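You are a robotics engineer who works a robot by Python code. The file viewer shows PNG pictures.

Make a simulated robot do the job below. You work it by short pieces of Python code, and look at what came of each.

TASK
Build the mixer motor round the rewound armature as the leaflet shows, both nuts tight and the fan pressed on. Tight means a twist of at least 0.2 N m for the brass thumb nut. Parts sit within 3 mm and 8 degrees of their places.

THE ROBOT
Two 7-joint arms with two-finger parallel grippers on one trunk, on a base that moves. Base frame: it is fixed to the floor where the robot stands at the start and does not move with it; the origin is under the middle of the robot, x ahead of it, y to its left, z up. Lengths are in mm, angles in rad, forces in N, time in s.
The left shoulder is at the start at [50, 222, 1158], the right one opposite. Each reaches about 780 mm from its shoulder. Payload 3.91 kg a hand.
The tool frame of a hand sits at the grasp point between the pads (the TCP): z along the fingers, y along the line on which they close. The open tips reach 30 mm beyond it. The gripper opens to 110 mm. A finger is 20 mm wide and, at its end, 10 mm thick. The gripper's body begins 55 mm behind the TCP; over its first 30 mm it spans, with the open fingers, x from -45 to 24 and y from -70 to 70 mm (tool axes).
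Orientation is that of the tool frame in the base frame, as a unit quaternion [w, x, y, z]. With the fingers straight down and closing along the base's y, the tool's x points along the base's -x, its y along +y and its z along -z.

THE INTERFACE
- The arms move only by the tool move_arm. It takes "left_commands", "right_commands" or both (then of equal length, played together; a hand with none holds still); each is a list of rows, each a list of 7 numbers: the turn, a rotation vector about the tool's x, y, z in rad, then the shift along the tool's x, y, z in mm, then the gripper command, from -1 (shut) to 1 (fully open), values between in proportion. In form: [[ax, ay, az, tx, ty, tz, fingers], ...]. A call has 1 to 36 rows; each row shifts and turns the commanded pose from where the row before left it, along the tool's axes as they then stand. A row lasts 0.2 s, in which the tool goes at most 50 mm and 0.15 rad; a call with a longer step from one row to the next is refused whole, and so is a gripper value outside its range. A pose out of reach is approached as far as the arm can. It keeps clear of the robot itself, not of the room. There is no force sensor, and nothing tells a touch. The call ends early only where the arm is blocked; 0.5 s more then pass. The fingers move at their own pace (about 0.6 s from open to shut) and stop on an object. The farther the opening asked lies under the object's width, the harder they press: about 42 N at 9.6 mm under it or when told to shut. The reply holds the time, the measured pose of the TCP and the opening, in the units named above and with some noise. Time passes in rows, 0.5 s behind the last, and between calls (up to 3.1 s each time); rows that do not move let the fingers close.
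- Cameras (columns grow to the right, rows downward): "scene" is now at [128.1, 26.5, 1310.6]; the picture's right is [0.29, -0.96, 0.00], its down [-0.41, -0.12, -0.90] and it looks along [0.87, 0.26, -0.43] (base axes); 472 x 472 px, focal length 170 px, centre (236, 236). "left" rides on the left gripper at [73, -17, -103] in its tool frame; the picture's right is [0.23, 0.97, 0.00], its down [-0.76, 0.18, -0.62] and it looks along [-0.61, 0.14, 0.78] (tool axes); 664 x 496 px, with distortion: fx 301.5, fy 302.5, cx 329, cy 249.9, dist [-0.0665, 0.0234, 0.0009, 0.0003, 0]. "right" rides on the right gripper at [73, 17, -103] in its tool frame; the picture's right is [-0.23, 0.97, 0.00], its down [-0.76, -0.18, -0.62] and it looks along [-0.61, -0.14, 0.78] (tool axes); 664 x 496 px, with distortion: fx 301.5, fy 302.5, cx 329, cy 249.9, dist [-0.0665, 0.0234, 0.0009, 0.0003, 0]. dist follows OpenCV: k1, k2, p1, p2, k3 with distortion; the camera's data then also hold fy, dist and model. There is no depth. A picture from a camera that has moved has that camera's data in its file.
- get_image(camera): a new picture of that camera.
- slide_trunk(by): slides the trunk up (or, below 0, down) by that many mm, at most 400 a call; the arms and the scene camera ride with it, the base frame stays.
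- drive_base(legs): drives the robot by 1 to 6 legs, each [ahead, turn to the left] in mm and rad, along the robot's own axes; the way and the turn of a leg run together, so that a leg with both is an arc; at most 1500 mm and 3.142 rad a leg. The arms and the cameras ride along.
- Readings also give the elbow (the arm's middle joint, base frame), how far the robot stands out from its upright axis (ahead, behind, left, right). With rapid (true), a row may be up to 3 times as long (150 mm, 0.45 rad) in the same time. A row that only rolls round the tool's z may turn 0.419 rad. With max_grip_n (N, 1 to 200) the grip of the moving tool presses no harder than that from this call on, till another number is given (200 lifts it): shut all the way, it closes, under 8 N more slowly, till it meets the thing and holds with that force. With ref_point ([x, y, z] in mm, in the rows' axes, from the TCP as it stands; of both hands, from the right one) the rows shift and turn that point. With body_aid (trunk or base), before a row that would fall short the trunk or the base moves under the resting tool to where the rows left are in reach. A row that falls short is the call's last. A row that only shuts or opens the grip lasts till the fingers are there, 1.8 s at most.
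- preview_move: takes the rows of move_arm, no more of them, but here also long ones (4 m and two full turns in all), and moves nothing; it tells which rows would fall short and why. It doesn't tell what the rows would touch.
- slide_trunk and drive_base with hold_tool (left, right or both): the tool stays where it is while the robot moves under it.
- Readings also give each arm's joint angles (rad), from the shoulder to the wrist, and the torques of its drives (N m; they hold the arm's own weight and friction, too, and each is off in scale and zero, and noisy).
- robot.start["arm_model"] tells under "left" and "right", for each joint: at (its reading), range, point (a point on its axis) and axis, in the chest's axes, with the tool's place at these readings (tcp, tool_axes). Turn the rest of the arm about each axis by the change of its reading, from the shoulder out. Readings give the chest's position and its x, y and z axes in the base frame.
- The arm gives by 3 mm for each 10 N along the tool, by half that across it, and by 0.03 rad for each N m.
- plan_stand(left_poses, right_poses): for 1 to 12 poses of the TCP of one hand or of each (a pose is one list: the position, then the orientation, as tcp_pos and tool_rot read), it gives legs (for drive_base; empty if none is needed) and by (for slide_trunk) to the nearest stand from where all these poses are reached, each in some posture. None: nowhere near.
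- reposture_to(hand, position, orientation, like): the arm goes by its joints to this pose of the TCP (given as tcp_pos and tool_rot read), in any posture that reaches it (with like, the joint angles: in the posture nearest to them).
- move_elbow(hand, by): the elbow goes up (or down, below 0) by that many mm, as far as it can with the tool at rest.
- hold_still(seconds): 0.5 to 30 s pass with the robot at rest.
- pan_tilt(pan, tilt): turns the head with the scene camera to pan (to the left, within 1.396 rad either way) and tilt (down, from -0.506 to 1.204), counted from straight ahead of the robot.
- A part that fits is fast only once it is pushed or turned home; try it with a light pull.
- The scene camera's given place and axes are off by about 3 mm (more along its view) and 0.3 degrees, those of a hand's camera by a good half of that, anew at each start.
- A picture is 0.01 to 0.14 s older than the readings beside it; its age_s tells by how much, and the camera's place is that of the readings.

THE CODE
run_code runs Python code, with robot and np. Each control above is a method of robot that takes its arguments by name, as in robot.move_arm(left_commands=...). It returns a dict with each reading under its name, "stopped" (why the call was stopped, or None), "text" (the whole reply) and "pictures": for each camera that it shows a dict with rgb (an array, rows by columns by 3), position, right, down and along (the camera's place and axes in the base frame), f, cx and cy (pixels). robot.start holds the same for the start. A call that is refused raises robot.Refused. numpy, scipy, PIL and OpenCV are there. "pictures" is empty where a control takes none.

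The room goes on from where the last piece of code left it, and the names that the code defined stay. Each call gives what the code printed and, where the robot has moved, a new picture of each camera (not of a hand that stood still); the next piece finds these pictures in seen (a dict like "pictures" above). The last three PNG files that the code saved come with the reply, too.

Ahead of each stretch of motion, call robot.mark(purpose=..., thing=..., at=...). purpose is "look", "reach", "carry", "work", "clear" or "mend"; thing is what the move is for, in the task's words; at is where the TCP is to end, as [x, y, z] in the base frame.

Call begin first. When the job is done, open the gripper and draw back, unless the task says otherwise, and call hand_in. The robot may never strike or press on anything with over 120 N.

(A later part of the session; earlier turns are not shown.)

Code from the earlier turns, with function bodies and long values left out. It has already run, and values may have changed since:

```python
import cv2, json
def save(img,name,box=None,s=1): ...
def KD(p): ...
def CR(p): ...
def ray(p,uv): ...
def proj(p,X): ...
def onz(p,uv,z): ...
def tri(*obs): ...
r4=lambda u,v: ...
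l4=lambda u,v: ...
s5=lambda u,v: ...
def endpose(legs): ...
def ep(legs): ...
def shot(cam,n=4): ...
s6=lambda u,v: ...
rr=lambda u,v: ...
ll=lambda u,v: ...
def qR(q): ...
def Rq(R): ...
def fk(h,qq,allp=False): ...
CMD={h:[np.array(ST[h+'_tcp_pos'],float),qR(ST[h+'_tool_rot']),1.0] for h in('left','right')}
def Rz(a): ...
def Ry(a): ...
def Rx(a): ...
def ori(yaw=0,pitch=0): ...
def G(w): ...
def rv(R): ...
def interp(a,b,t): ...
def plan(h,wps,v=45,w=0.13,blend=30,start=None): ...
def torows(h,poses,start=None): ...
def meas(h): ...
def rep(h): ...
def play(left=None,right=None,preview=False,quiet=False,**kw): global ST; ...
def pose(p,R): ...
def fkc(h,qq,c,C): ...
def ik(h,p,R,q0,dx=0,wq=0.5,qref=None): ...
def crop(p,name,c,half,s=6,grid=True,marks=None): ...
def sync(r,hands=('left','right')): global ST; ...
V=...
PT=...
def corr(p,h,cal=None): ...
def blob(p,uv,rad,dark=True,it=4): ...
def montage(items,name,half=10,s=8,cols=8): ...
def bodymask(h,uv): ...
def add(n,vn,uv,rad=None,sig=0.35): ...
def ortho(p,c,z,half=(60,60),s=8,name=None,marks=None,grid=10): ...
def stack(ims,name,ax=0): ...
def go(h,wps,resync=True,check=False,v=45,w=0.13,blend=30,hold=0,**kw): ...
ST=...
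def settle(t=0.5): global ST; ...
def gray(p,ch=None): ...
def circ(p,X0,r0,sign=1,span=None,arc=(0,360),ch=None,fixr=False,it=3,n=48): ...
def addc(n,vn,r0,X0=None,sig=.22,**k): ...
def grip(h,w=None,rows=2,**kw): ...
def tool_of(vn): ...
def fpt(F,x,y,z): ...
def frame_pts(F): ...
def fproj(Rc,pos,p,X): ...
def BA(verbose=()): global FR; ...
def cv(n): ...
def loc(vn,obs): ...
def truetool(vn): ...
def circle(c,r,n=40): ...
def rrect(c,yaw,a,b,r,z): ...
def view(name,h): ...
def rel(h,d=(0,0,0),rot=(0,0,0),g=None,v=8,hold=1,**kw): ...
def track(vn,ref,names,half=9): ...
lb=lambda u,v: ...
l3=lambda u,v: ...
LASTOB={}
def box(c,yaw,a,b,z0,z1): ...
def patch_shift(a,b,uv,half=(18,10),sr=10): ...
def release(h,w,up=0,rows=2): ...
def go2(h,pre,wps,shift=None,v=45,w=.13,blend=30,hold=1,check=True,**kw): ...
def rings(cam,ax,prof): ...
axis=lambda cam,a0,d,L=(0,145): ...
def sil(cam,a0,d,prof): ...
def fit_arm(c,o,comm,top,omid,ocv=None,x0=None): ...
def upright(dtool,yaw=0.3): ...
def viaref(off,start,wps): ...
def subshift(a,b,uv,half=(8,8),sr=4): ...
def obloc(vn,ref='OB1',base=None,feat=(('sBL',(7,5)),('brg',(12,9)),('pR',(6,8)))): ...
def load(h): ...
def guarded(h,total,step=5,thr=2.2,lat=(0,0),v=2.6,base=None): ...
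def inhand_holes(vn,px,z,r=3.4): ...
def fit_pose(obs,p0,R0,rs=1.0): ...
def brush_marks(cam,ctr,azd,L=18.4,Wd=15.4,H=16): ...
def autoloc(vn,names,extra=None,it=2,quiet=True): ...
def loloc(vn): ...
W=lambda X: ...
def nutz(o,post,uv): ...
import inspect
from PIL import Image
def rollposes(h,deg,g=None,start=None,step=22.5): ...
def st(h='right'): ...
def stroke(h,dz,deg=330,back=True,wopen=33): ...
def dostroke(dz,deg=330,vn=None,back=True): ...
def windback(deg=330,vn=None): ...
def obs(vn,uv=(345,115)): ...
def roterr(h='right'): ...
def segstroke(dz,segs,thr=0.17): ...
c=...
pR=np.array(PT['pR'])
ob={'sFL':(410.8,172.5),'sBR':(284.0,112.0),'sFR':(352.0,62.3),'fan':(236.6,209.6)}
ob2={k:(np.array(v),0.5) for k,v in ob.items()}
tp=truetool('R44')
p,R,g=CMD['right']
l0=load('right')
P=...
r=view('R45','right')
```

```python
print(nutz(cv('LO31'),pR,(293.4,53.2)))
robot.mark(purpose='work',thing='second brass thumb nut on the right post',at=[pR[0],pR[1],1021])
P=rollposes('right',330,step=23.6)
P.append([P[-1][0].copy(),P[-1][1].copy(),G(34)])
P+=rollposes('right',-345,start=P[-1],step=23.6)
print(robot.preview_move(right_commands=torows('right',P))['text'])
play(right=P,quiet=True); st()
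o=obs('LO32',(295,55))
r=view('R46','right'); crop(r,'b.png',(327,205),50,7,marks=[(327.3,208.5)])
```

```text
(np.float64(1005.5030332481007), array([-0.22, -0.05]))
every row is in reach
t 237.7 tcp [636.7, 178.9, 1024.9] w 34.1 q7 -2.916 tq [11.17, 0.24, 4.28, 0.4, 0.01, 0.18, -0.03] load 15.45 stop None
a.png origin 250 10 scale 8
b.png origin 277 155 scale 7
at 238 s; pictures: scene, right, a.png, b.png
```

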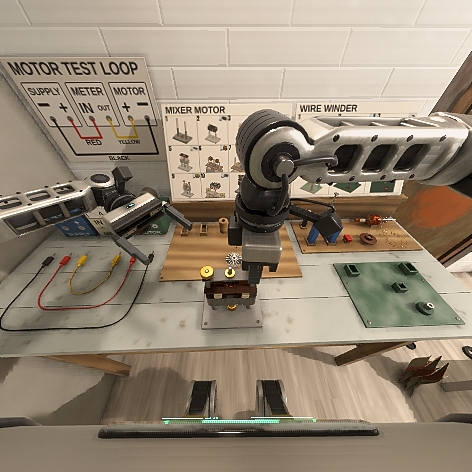

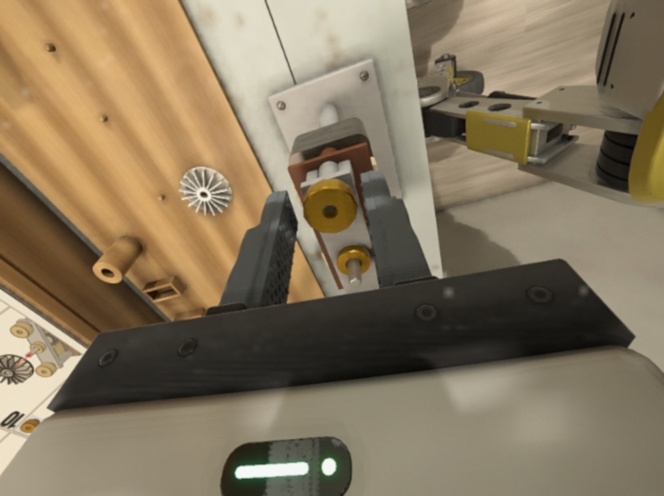

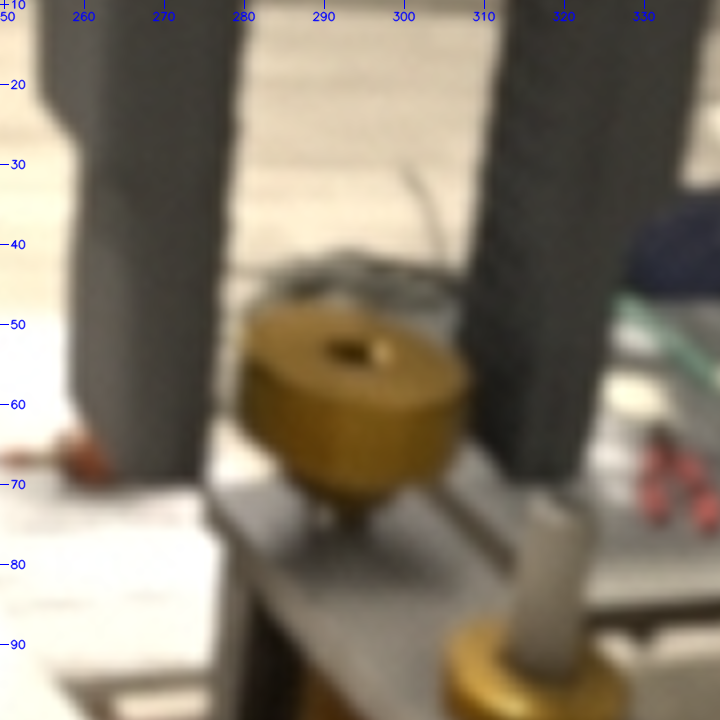

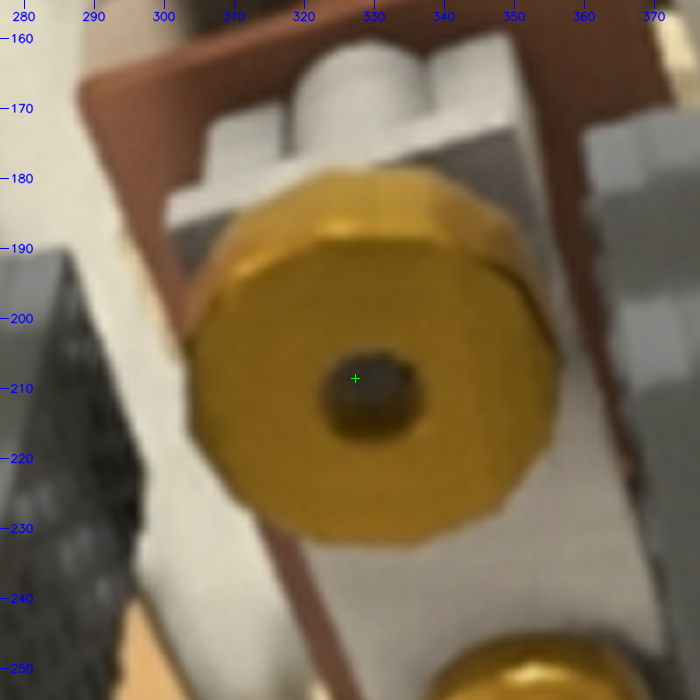

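```python
print(nutz(cv('LO32'),pR,(293.6,54.0)))
def fullstroke(dz,deg=345,lat=(0,0)):
    p,R,g=CMD['right']; q=p+np.array([lat[0],lat[1],-dz])
    P=[[q,R.copy(),g],[q.copy(),R.copy(),-1.0]]
    P+=rollposes('right',deg,start=P[-1],step=23.6)
    play(right=P,quiet=True); st()
    if abs(ST['right_joint torques'][6])>0.17 or ST['stopped']: return False
    P=[[q.copy(),CMD['right'][1].copy(),G(34)]]
    P+=rollposes('right',-deg,start=P[-1],step=23.6)
    play(right=P,quiet=True); st()
    return ST['stopped'] is None
ok=fullstroke(1.6,lat=(-0.5,0.3))
o=obs('LO33',(295,55))
if ok: ok=fullstroke(1.0)
o=obs('LO34',(295,55))
r=view('R47','right'); crop(r,'b.png',(327,205),50,7,marks=[(327.3,208.5)])
```

```text
(np.float64(1004.7030332481007), array([-0.21,  0.02]))
t 242.2 tcp [635.2, 179.9, 1022.3] w 25.1 q7 2.885 tq [11.96, 2.63, 4.24, -2.07, -0.03, 0.3, 0.05] load 16.20 stop None
t 246.2 tcp [635.0, 178.5, 1022.9] w 34.0 q7 -2.908 tq [11.39, -0.49, 3.98, -0.06, 0.05, 0.14, 0.05] load 15.37 stop None
a.png origin 250 10 scale 8
t 250.5 tcp [635.7, 180.1, 1021.6] w 23.5 q7 2.911 tq [10.56, 1.11, 3.69, -1.55, 0.32, 0.28, -0.01] load 14.25 stop None
t 255.0 tcp [635.8, 180.2, 1021.1] w 34.2 q7 -2.908 tq [10.69, -0.34, 4.2, 0.15, 0.02, 0.05, 0.0] load 14.89 stop None
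a.png origin 250 10 scale 8
b.png origin 277 155 scale 7
at 255 s; pictures: scene, right, a.png, b.png
```

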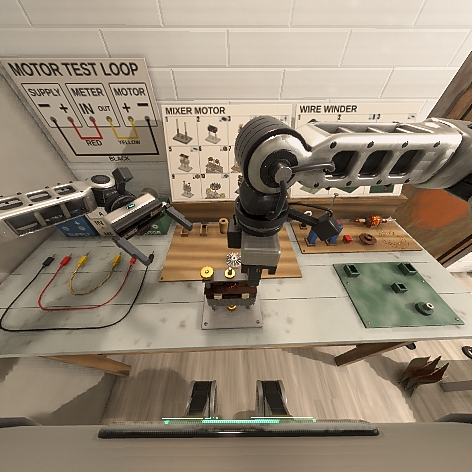

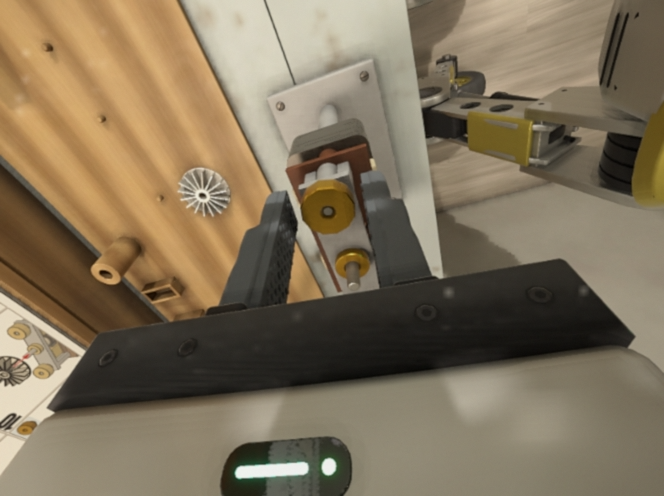

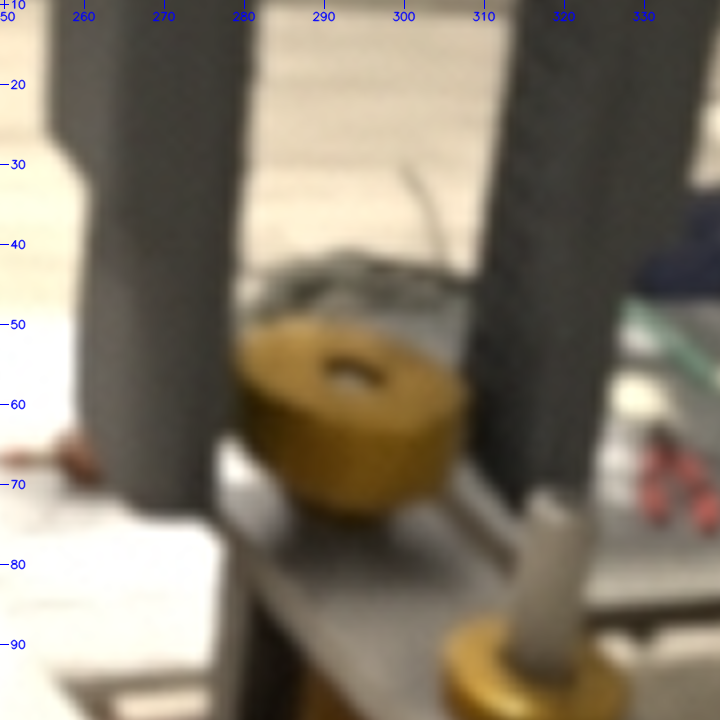

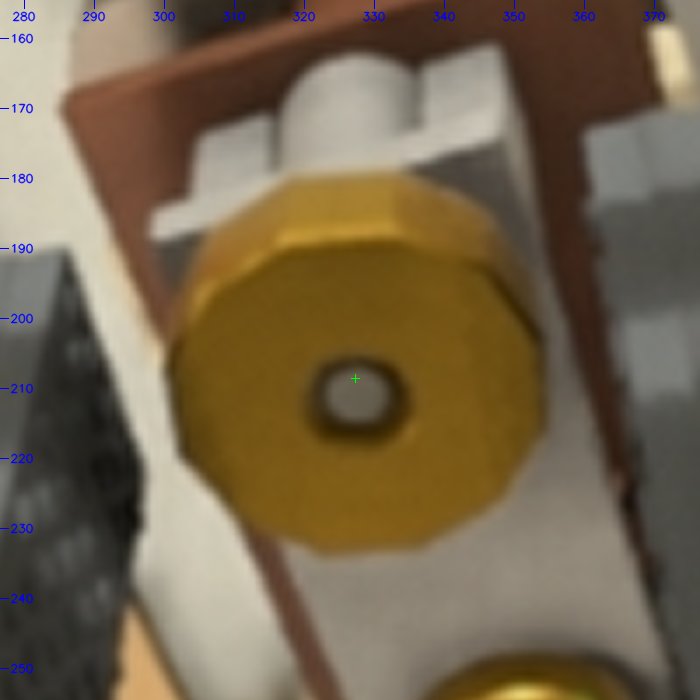

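```python
print(nutz(cv('LO34'),pR,(293.3,56.3)))
ok=fullstroke(0.7)
o=obs('LO35',(295,55))
r=view('R48','right'); crop(r,'b.png',(327,205),50,7,marks=[(327.3,208.5)])
```

```text
(np.float64(1002.8030332481007), array([-0.19, -0.02]))
t 259.1 tcp [633.8, 179.4, 1020.1] w 24.9 q7 2.936 tq [10.19, 0.54, 3.26, -1.31, 0.07, 0.11, 0.02] load 13.45 stop None
t 263.0 tcp [633.5, 180.5, 1021.4] w 33.6 q7 -2.906 tq [11.2, -1.14, 4.24, -0.48, 0.14, 0.25, 0.04] load 15.44 stop None
a.png origin 250 10 scale 8
b.png origin 277 155 scale 7
at 263 s; pictures: scene, a.png, b.png
```

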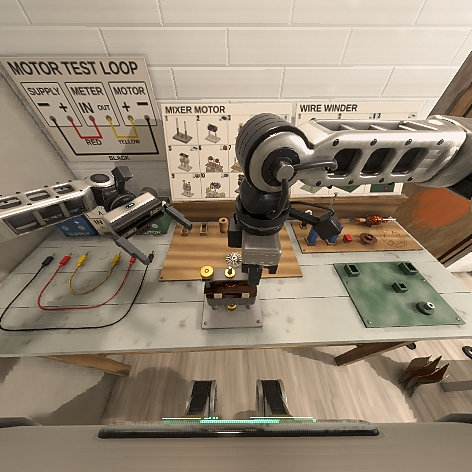

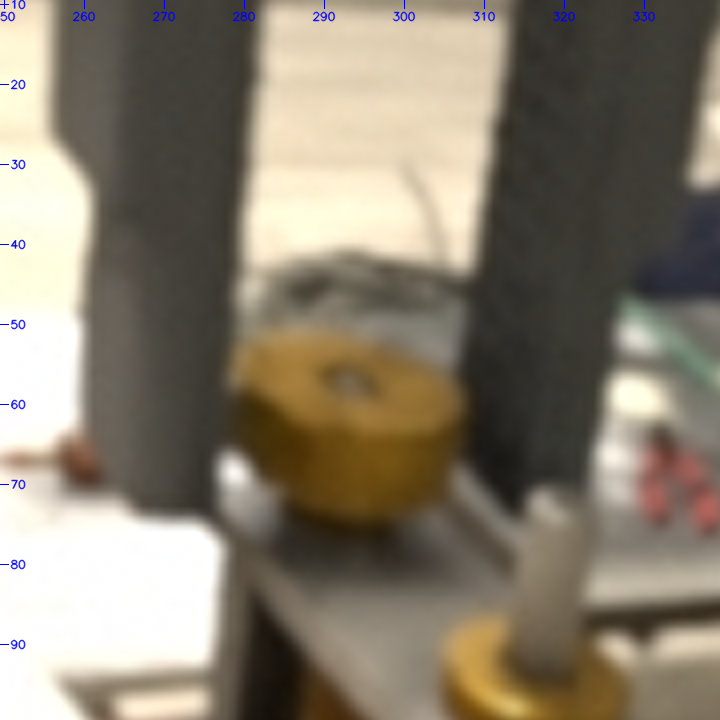

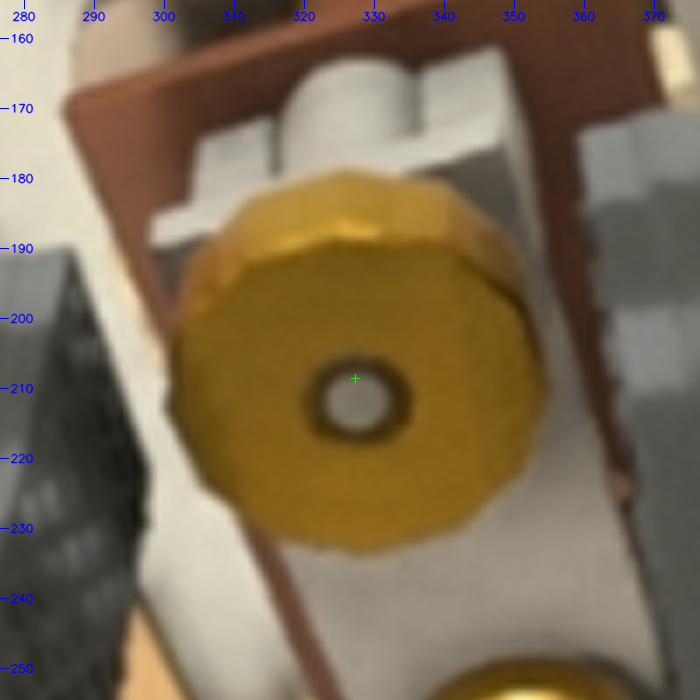

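```python
print(nutz(cv('LO35'),pR,(293.2,57.3)))
p,R,g=CMD['right']; q=p+np.array([0,0,-0.3])
P=[[q,R.copy(),g],[q.copy(),R.copy(),-1.0]]
P+=rollposes('right',135,start=P[-1],step=23.6)
play(right=P,quiet=True); tot=135; st(); print('  turned',tot,roterr().round(2))
hist=[ST['right_joint torques'][6]]
while tot<330:
    t=hist[-1]
    if t>0.36 or (len(hist)>1 and t>0.31 and hist[-2]>0.29): break
    d=min(60 if t<0.12 else 40 if t<0.22 else 25,345-tot)
    play(right=rollposes('right',d,step=15),quiet=True); tot+=d
    hist.append(ST['right_joint torques'][6]); st(); print('  turned',tot,roterr().round(2))
    if ST['stopped']: break
o=obs('LO36',(295,55))
r=view('R49','right'); crop(r,'b.png',(327,205),50,7,marks=[(327.3,208.5)])
```

```text
(np.float64(1002.0030332481007), array([-0.23, -0.07]))
t 265.4 tcp [635.4, 179.8, 1019.9] w 23.2 q7 -0.585 tq [10.72, 0.47, 4.31, -0.48, 0.07, -0.01, 0.06] load 15.03 stop None
  turned 135 [-0.06  0.15  0.46]
t 266.6 tcp [635.2, 179.7, 1019.8] w 23.2 q7 0.433 tq [11.46, 0.38, 3.71, -0.34, 0.15, 0.12, 0.24] load 15.17 stop None
  turned 195 [-0.13  0.19  0.62]
t 267.3 tcp [635.0, 179.8, 1019.8] w 23.2 q7 0.853 tq [10.79, 0.15, 3.93, -0.79, 0.19, 0.06, 0.25] load 14.72 stop None
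  turned 220 [-0.04  0.11  0.54]
t 268.0 tcp [635.0, 179.9, 1019.7] w 23.2 q7 1.281 tq [11.01, 0.49, 3.77, -0.72, 0.19, 0.04, 0.32] load 14.78 stop None
  turned 245 [-0.25  0.07  0.39]
t 268.8 tcp [634.9, 180.0, 1019.7] w 23.3 q7 1.696 tq [10.64, 0.18, 3.77, -1.38, 0.27, 0.14, 0.33] load 14.41 stop None
  turned 270 [-0.11  0.    0.53]
a.png origin 250 10 scale 8
b.png origin 277 155 scale 7
at 269 s; pictures: scene, right, a.png, b.png
```

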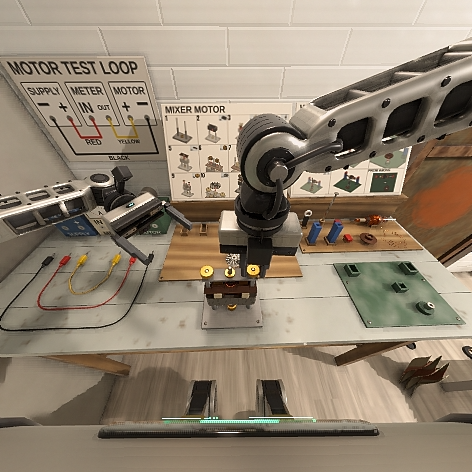

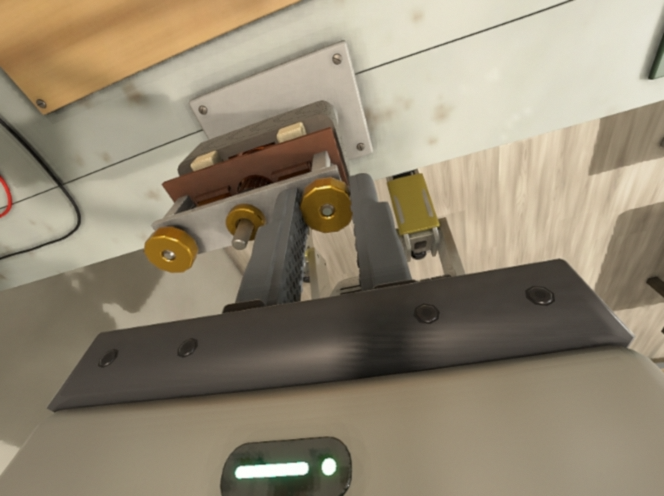

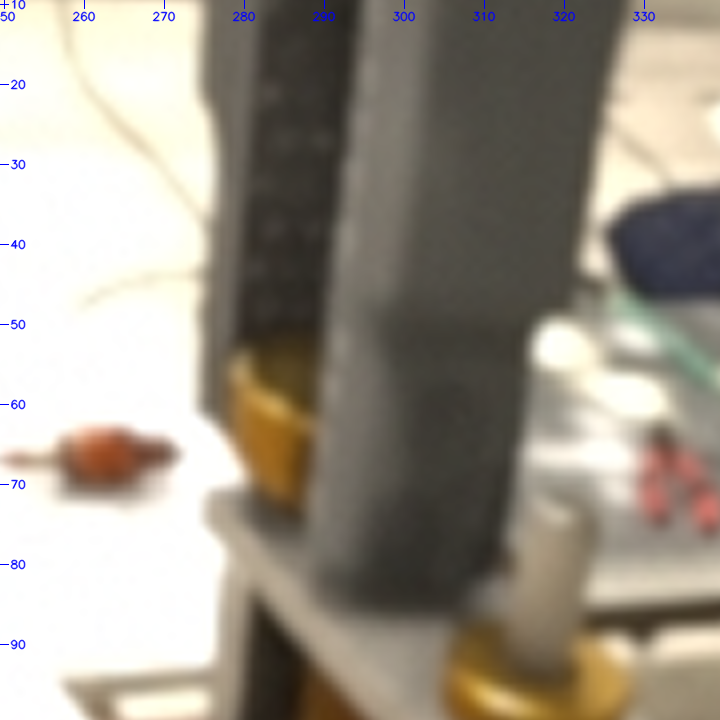

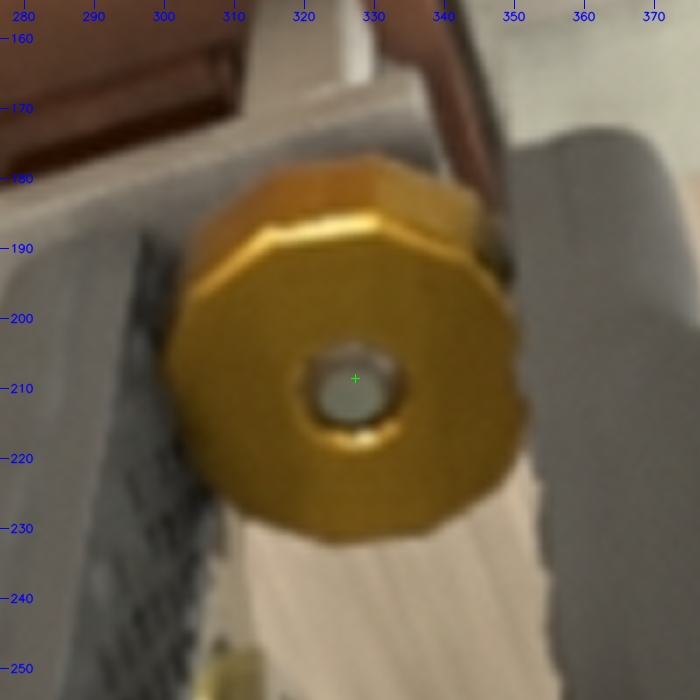

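```python
play(right=rollposes('right',20,step=10),quiet=True); st(); print(roterr().round(2))
r=cv('R44')
f=np.array(PT['fan'])
ortho(r,f[:2],828,(90,90),4,'a.png',marks=[f[:2]],grid=20)
r=cv('R40')
ortho(r,f[:2],840,(45,45),9,'b.png',marks=[f[:2]],grid=10)
```

```text
t 269.5 tcp [634.1, 180.6, 1019.8] w 23.3 q7 2.032 tq [10.76, 0.44, 3.4, -0.87, 0.28, 0.05, 0.43] load 14.16 stop None
[-0.22  0.05  0.65]
at 269 s; pictures: scene, right, a.png, b.png
```

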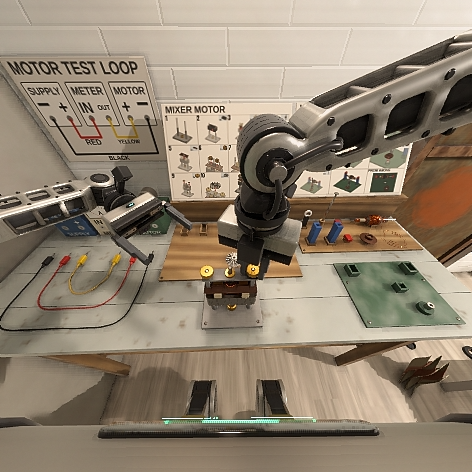

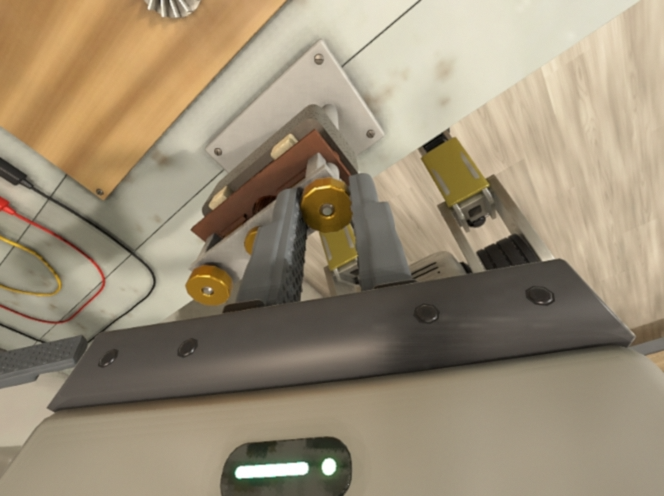

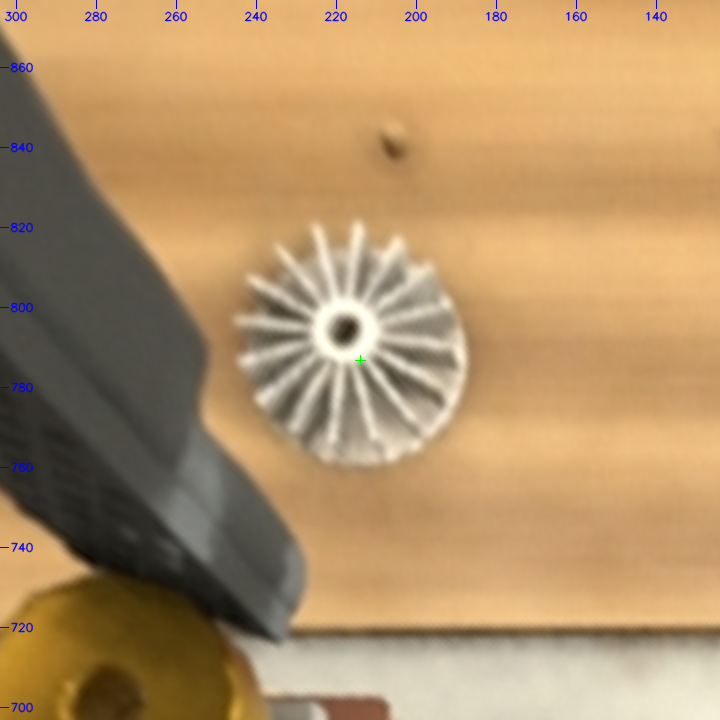

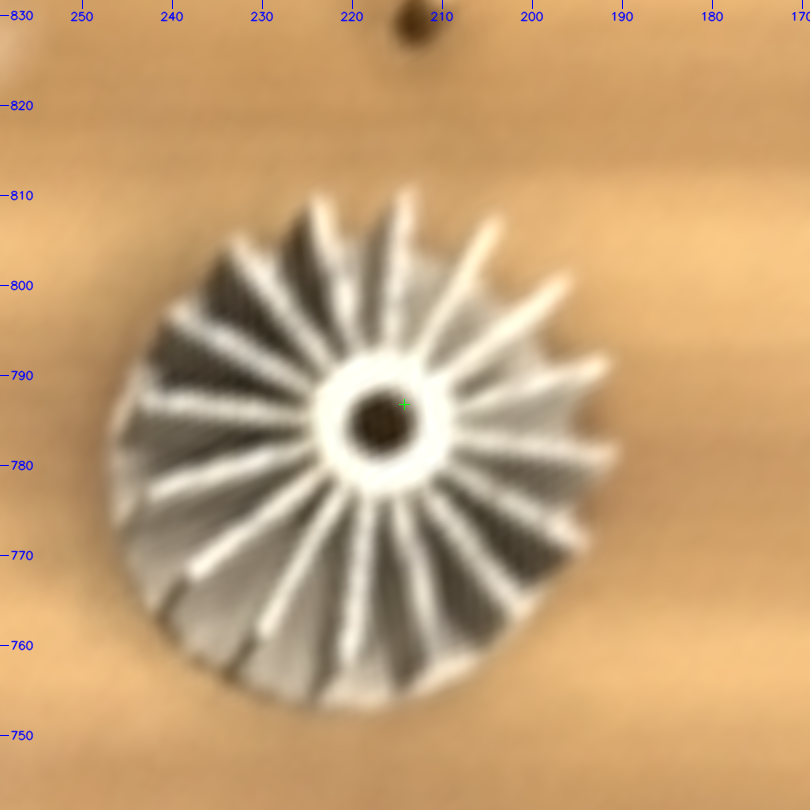

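```python
robot.mark(purpose='clear',thing='second brass thumb nut on the right post',at=[635,180,1058])
p,R,g=CMD['right']
play(right=[[p.copy(),R.copy(),G(38)]],quiet=True); st()
robot.mark(purpose='reach',thing='fan',at=[786.8,214.2,860.3])
Rf=ori(-130.7)
wps=[dict(p=[p[0],p[1],1058],R=R,g=G(40),v=25,b=18),dict(p=[725,180,1052],R=ori(-170),g=G(60),v=45,b=45),dict(p=[787,200,975],R=ori(-138),g=G(72),v=45,b=35),dict(p=[786.8,214.2,915],R=Rf,g=G(72),v=35,b=15),dict(p=[786.8,214.2,890],R=Rf,g=G(72),v=20)]
P=plan('right',wps); print(len(P))
# clearance of camera / body ends from the left hand's near finger
A,B=np.array([747,317,1007.]),np.array([798,381,1029.])
def segd(X):
    t=np.clip((X-A)@(B-A)/((B-A)@(B-A)),0,1); return np.linalg.norm(X-(A+t*(B-A)))
print([ (int(min(segd(pp+RR@np.array(k)) for pp,RR,gg in P))) for k in [(73,17,-103),(24,70,-70),(24,-70,-70),(-45,70,-70),(-45,-70,-70),(0,0,-150)]])
print(robot.preview_move(right_commands=torows('right',P))['text'])
```

```text
t 270.0 tcp [634.2, 180.6, 1019.7] w 38.5 q7 2.042 tq [10.84, 0.53, 3.46, -1.09, 0.09, 0.17, 0.04] load 14.30 stop None
14
[115, 172, 42, 195, 101, 115]
every row is in reach
at 270 s; pictures: scene, right
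```

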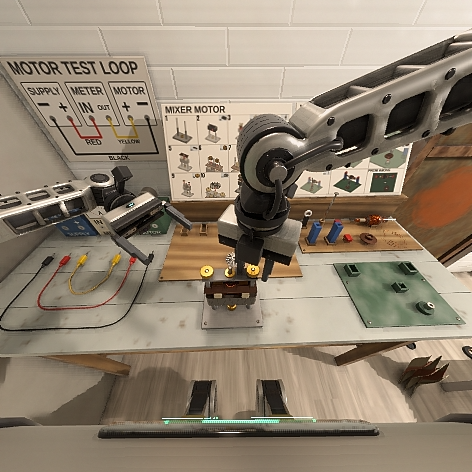

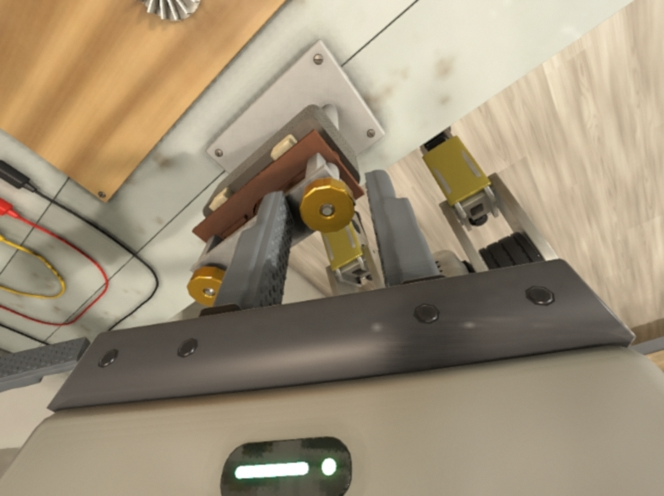

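```python
wps[2]['p']=[790,192,972]
P=plan('right',wps)
play(right=P); st()
r=view('R50','right'); f=np.array(PT['fan']); u=proj(r,f); print(u)
crop(r,'b.png',u,70,5,marks=[u])
```

```text
right tcp [787.3 214.1 889.5] err [ 0.5 -0.1 -0.5] rot err deg [-0.1  -0.05  0.14] w 71.3 q [ 1.65  0.15 -1.92  1.44 -1.45  1.25  0.37] tq [14.2  -0.31  4.64  0.09  0.06  0.1   0.06] elbow [677.2, -36.0, 1170.5]
t 273.2 tcp [787.3, 214.1, 889.5] w 71.3 q7 0.372 tq [14.2, -0.31, 4.64, 0.09, 0.06, 0.1, 0.06] load 18.84 stop None
[326.43 181.74]
b.png origin 256 112 scale 5
at 273 s; pictures: scene, right, b.png
```

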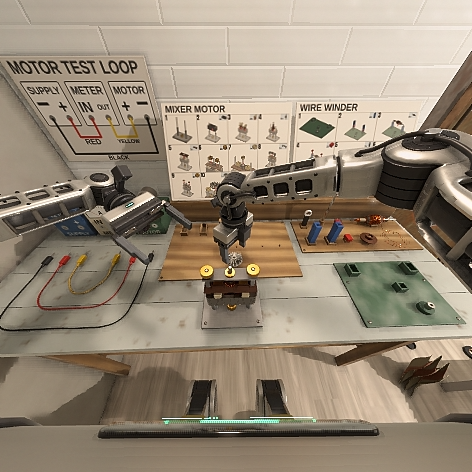

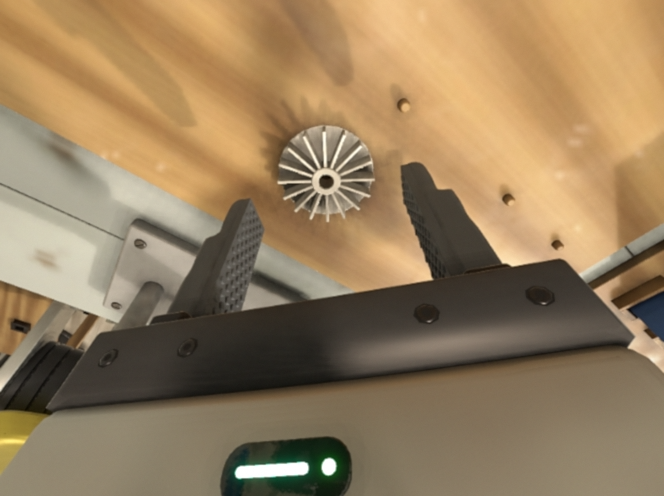

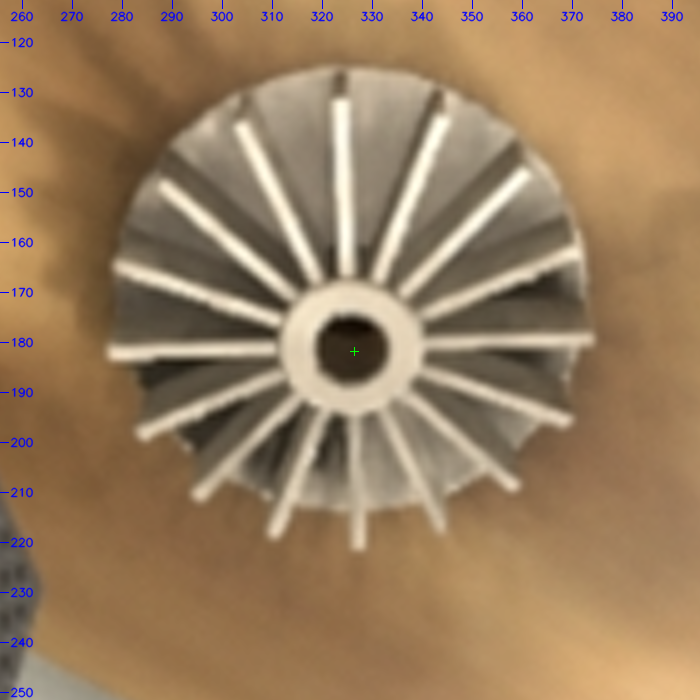

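```python
r=cv('R50'); pm,Rm=meas('right')[:2]
X=onz(r,(326.0,181.3),839.9); print(X.round(2),'tool',(Rm.T@(X-pm)).round(2))
print('bore',circ(r,X,4.0,sign=1))
tips=[(323.7,131.5),(374.3,179.3),(327.3,221.3),(277.3,182.2),(361,145.5),(288,148),(295,211),(359,209)]
T=np.array([onz(r,t,839.9) for t in tips]); print(np.linalg.norm(T[:,:2]-X[:2],axis=1).round(1), T.mean(0).round(2))
print('blade dirs in tool',[round(float(np.degrees(np.arctan2(*(Rm.T@(t-X))[1::-1]))),1) for t in T])
for z in (828,829,830,831,832):
    a=onz(r,(323.7,125.0),z); b=onz(r,(327.0,213.8),z)
    print(z,((a+b)/2).round(1),round(np.linalg.norm(a-b)/2,1))
print(list(V.keys()))
```

```text
[786.85 214.57 839.9 ] tool [ 0.1  -0.74 49.6 ]
bore (array([786.65, 214.55, 839.9 ]), np.float64(4.1036775532566), 0.08964430586135654)
[26.7 26.3 25.9 26.6 26.6 26.7 26.1 25.8] [787.13 214.97 839.9 ]
blade dirs in tool [11.0, 100.5, -168.3, -77.8, 55.2, -33.0, -122.8, 145.6]
828 [786.  214.4 828. ] 27.3
829 [786.4 214.6 829. ] 27.1
830 [786.7 214.9 830. ] 26.9
831 [787.1 215.2 831. ] 26.8
832 [787.5 215.4 832. ] 26.6
['L0', 'R0', 'L1', 'R1', 'LB', 'OB0', 'OB1', 'L2', 'L3', 'L4', 'L5', 'L6', 'OB2', 'L7', 'OB3', 'L8', 'OB4', 'L9', 'OB5', 'L10', 'OB6', 'L11', 'L12', 'OB7', 'L13', 'L14', 'OB8', 'L15', 'OB9', 'L16', 'OB10', 'L17', 'L18', 'OB11', 'L19', 'L20', 'OB12', 'L21', 'OB13', 'L22', 'L23', 'OB14', 'L24', 'OB15', 'L25', 'OB16', 'L26', 'OB17', 'L27', 'OB18', 'L28', 'OB19', 'L29', 'L30', 'OB20', 'L31', 'OB21', 'R2', 'LO1', 'R3', 'R4', 'LO2', 'R5', 'LO3', 'R6', 'LO4', 'R7', 'LO5', 'R8', 'R9', 'LO6', 'R10', 'LO7', 'R11', 'LO8', 'R12', 'R13', 'LO9', 'R14', 'LO10', 'R15', 'LO11', 'R16', 'LO12', 'R17', 'R18', 'LO13', 'R19', 'LO14', 'R20', 'LO15', 'R21', 'LO16', 'R22', 'R23', 'LO17', 'R24', 'LO18', 'LO19', 'R25', 'LO20',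 'R26', 'R27', 'LO21', 'R28', 'R29', 'LO22', 'R30', 'R31a', 'LO23', 'R32', 'R33', 'LO24', 'R34', 'R35', 'LO25', 'LO26', 'R36', 'R37', 'R38', 'R39', 'R40', 'LO27', 'R41', 'LO28', 'R42', 'R43', 'R44', 'LO29', 'LO30', 'LO31', 'R45', 'LO32', 'R46', 'LO33', 'LO34', 'R47', 'LO35', 'R48', 'LO36', 'R49', 'R50']
at 273 s; pictures: none, as the robot has not moved
```

```python
import os,glob
print(sorted(glob.glob('*.png')))
s=robot.get_image(camera='scene')['pictures']['scene']
im=s['rgb'][100:202,160:295]
Image.fromarray(cv2.resize(im,None,fx=7,fy=7,interpolation=cv2.INTER_CUBIC)).save('a.png')
crop(cv('R46'),'b.png',(45,375),60,6,grid=False)
```

```text
['a.png', 'b.png', 'c.png', 'l.png', 'r.png']
b.png origin -15 315 scale 6
at 273 s; pictures: a.png, b.png
```

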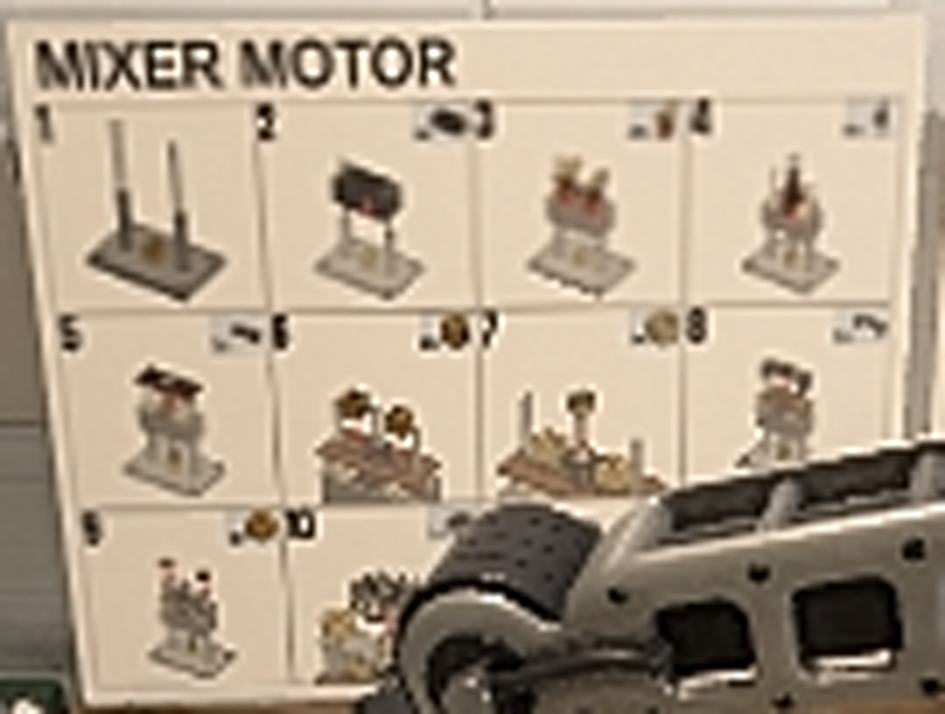

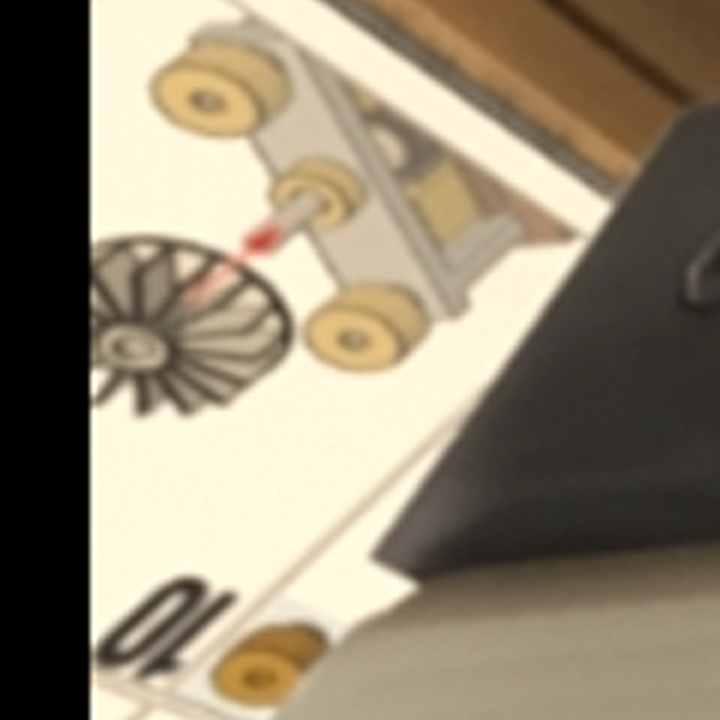

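```python
p,R,g=CMD['right']; lat=R@np.array([0.1,-0.7,0])
P=[[p+lat+np.array([0,0,-d]),R.copy(),G(w)] for d,w in [(11,70),(21,68),(27.3,66),(29.7,66)]]
play(right=P,quiet=True); st()
r=view('R51','right'); pm,Rm=meas('right')[:2]
u=proj(r,pm+Rm@np.array([0,0,20.4])); crop(r,'b.png',u,80,4.5,marks=[u])
X=onz(r,u,839.9); c=circ(r,X,4.0,sign=1); print(c,'tool',(Rm.T@(c[0]-pm)).round(2))
```

```text
t 274.3 tcp [786.0, 214.1, 860.7] w 65.7 q7 0.37 tq [13.8, -0.42, 4.31, 0.31, -0.07, 0.1, 0.05] load 18.11 stop None
Traceback (most recent call last):
  File "code135", line 6, in <module>
    u=proj(r,pm+Rm@np.array([0,0,20.4])); crop(r,'b.png',u,80,4.5,marks=[u])
                                          ~~~~^^^^^^^^^^^^^^^^^^^^^^^^^^^^^^
  File "code14", line 7, in crop
    im=cv2.warpAffine(p['rgb'],M,(w*s,h*s),flags=cv2.INTER_CUBIC)
cv2.error: OpenCV(4.12.0) :-1: error: (-5:Bad argument) in function 'warpAffine'
> Overload resolution failed:
>  - Can't parse 'dsize'. Sequence item with index 0 has a wrong type
>  - Can't parse 'dsize'. Sequence item with index 0 has a wrong type
at 274 s; pictures: scene, right
```

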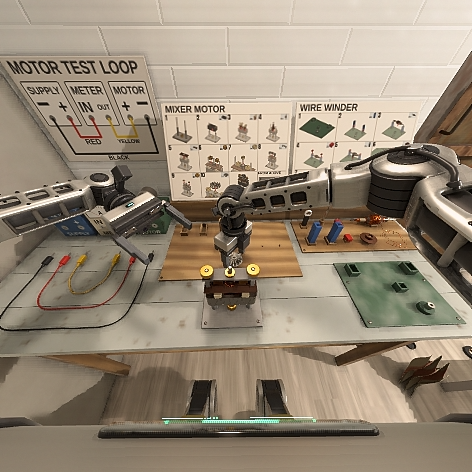

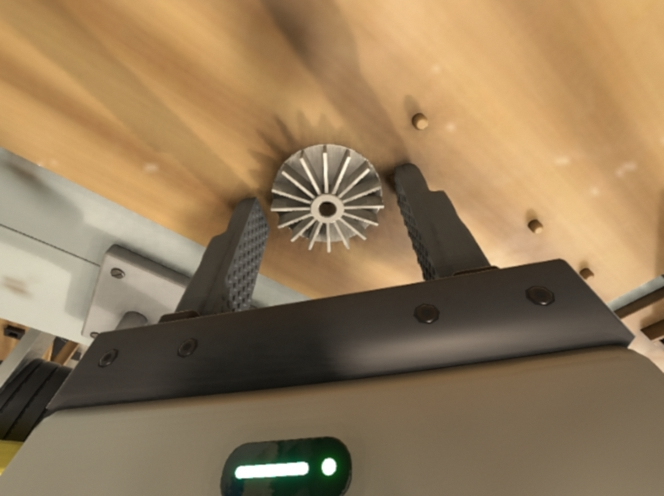

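```python
r=cv('R51')
X=onz(r,u,839.9); c=circ(r,X,4.0,sign=1); print(u,c,'tool',(Rm.T@(c[0]-pm)).round(2))
p,R,g=CMD['right']
play(right=[[p.copy(),R.copy(),-1.0],[p.copy(),R.copy(),-1.0]],quiet=True,max_grip_n=30); st()
r=view('R52','right'); pm,Rm=meas('right')[:2]
u=proj(r,pm+Rm@np.array([0,0,20.4])); crop(r,'b.png',(327,195),80,5,marks=[u])
X=onz(r,u,839.9); c=circ(r,X,4.0,sign=1); print(c,'tool',(Rm.T@(c[0]-pm)).round(2),proj(r,c[0]))
```

```text
[327.1  208.91] (array([785.69, 213.93, 839.9 ]), np.float64(4.173028936326812), 0.09361455827553739) tool [-0.29 -0.11 20.8 ]
t 275.3 tcp [785.8, 214.2, 860.4] w 52.7 q7 0.37 tq [14.4, -0.06, 4.43, 0.38, 0.07, 0.04, -0.01] load 18.83 stop None
b.png origin 247 115 scale 5
(array([785.64, 213.93, 839.9 ]), np.float64(4.1621286547315535), 0.0878954798486427) tool [-0.28  0.07 20.5 ] [327.39 209.27]
at 275 s; pictures: scene, right, b.png
```

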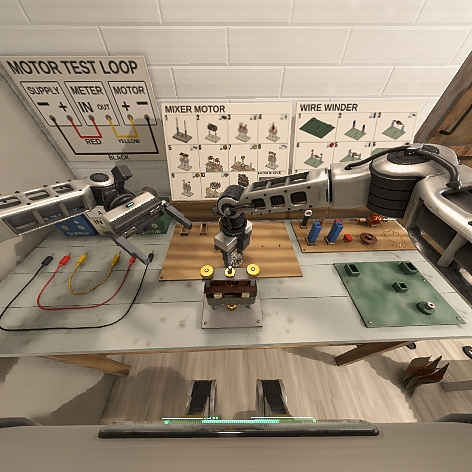

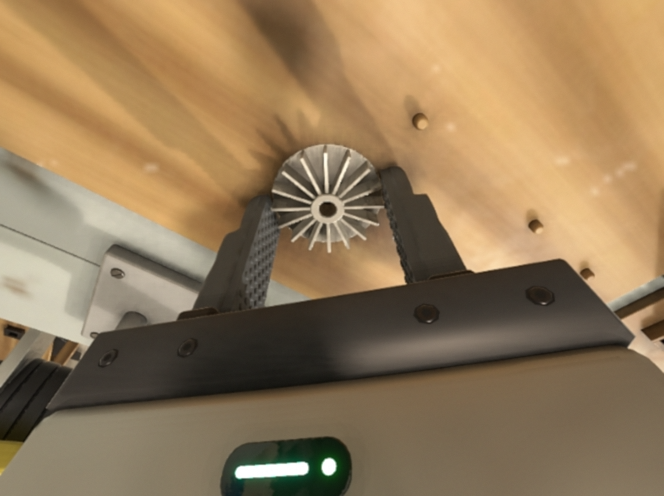

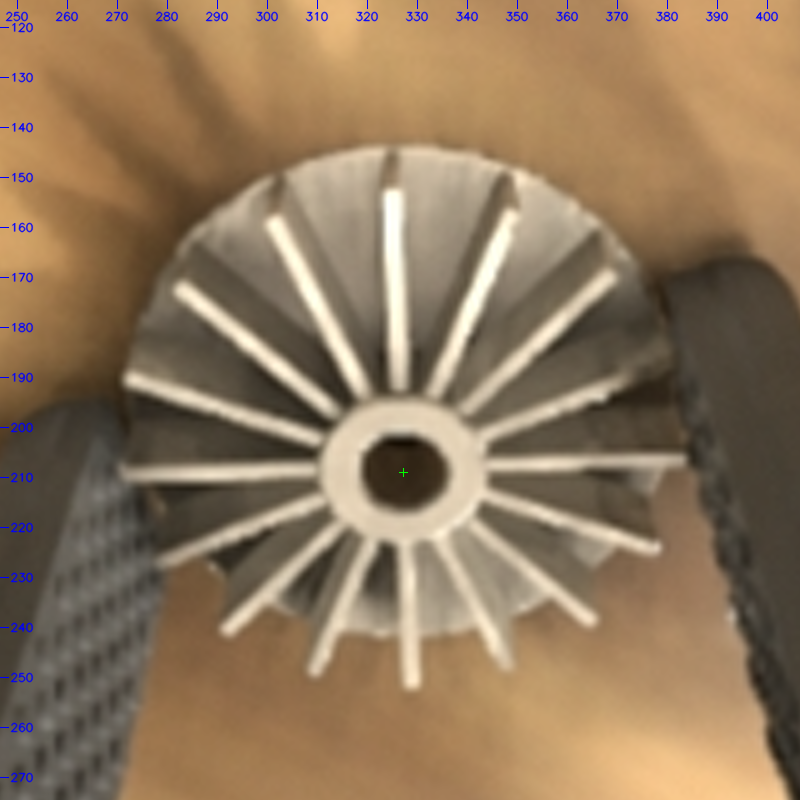

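```python
sh=np.array(PT['shaft'])
robot.mark(purpose='carry',thing='fan',at=[sh[0],sh[1],1032])
p,R,g=CMD['right']; Rs=ori(-122)
wps=[dict(p=[p[0],p[1],895],R=R,g=-1,v=25,b=20),dict(p=[785,195,985],R=ori(-130),g=-1,v=45,b=45),dict(p=[720,200,1066],R=ori(-125),g=-1,v=45,b=35),dict(p=[sh[0],sh[1],1066],R=Rs,g=-1,v=32,b=12),dict(p=[sh[0],sh[1],1049.5],R=Rs,g=-1,v=12)]
P=plan('right',wps); print(len(P))
print([ (int(min(segd(pp+RR@np.array(k)) for pp,RR,gg in P))) for k in [(73,17,-103),(24,70,-70),(24,-70,-70),(-45,70,-70),(-45,-70,-70),(0,0,-150)]])
print([np.round(pp).tolist() for pp,RR,gg in P])
t=robot.preview_move(right_commands=torows('right',P))['text']; print(t)
if 'every row' in t:
    play(right=P); st()
    r=view('R53','right'); crop(r,'b.png',(327,195),80,5,marks=[(327.4,209.3)])
    o=obs('LO37',(322,60))
```

```text
11
[115, 162, 48, 197, 108, 110]
[[786.0, 215.0, 873.0], [786.0, 213.0, 901.0], [786.0, 205.0, 941.0], [779.0, 198.0, 981.0], [759.0, 197.0, 1018.0], [732.0, 199.0, 1049.0], [702.0, 205.0, 1064.0], [672.0, 213.0, 1066.0], [644.0, 221.0, 1066.0], [635.0, 224.0, 1056.0], [635.0, 224.0, 1050.0]]
every row is in reach
right tcp [ 633.6  225.2 1049.1] err [-1.4  1.5 -0.4] rot err deg [-0.1  -0.06  0.25] w 52.7 q [ 2.01  0.24 -1.67  2.   -1.17  1.42  0.67] tq [10.56  0.93  4.12 -1.3   0.02  0.13 -0.05] elbow [649.1, -61.3, 1272.5]
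t 277.9 tcp [633.6, 225.2, 1049.1] w 52.7 q7 0.668 tq [10.56, 0.93, 4.12, -1.3, 0.02, 0.13, -0.05] load 14.68 stop None
b.png origin 247 115 scale 5
a.png origin 277 15 scale 8
at 278 s; pictures: scene, right, b.png, a.png
```

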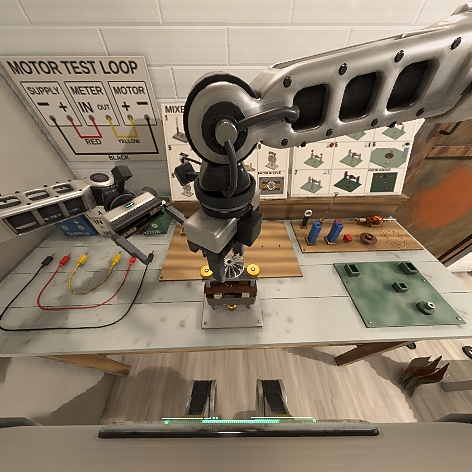

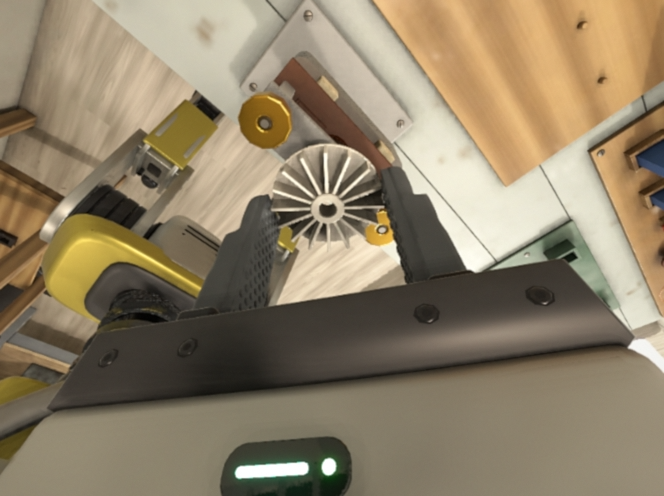

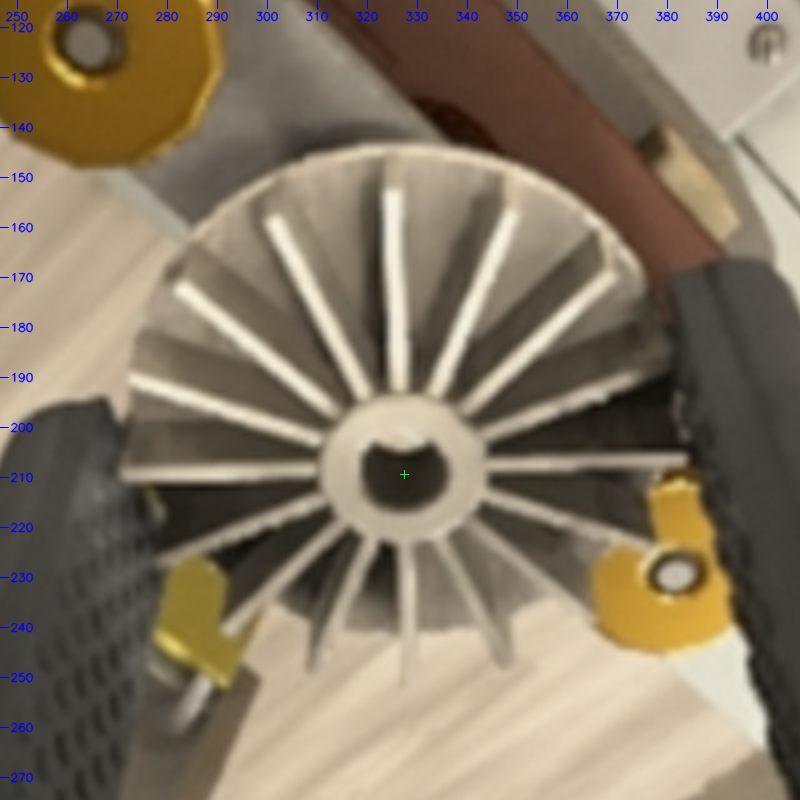

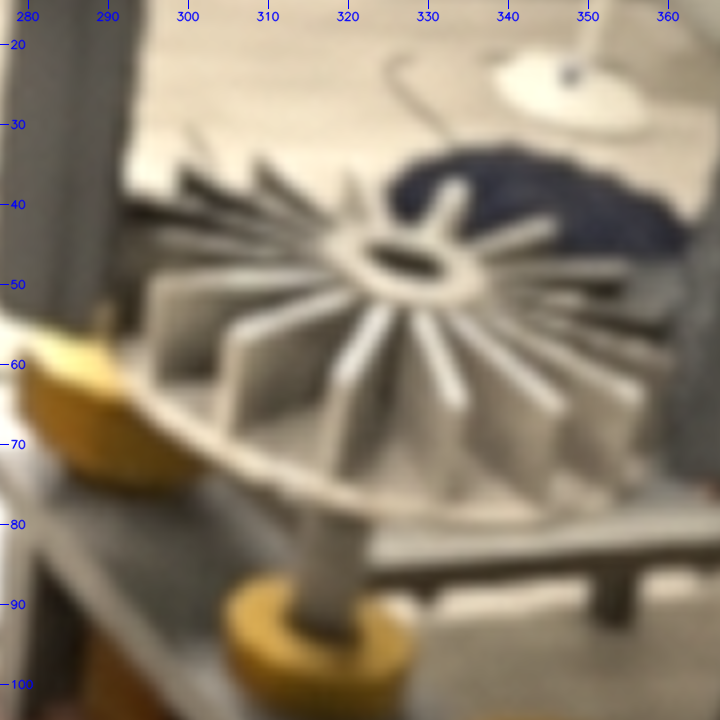

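```python
r=cv('R53')
for k in ['pL','pR','sFL','sBL','sBR','sFR']: print(k,proj(r,np.array(PT[k])).round(1))
def bl(r,uv,rad,dark): 
    b=blob(r,uv,rad,dark=dark); return b
crop(r,'a.png',(300,75),85,5)
r49=cv('R49')
crop(r49,'b.png',(250,230),100,4,marks=[proj(r49,np.array(PT[k])) for k in ['pL','pR','shaft']])
o=cv('LO28'); crop(o,'c.png',(320,82),22,14,marks=[proj(o,sh),proj(o,np.r_[sh[:2],993.3])])
```

```text
pL [265.8 123.8]
pR [382.3 229.5]
sFL [253.4  86.9]
sBL [308.2  15.9]
sBR [400.4 124. ]
sFR [345.4 173.8]
a.png origin 215 -10 scale 5
b.png origin 150 130 scale 4
c.png origin 298 60 scale 14
at 278 s; pictures: a.png, b.png, c.png
```

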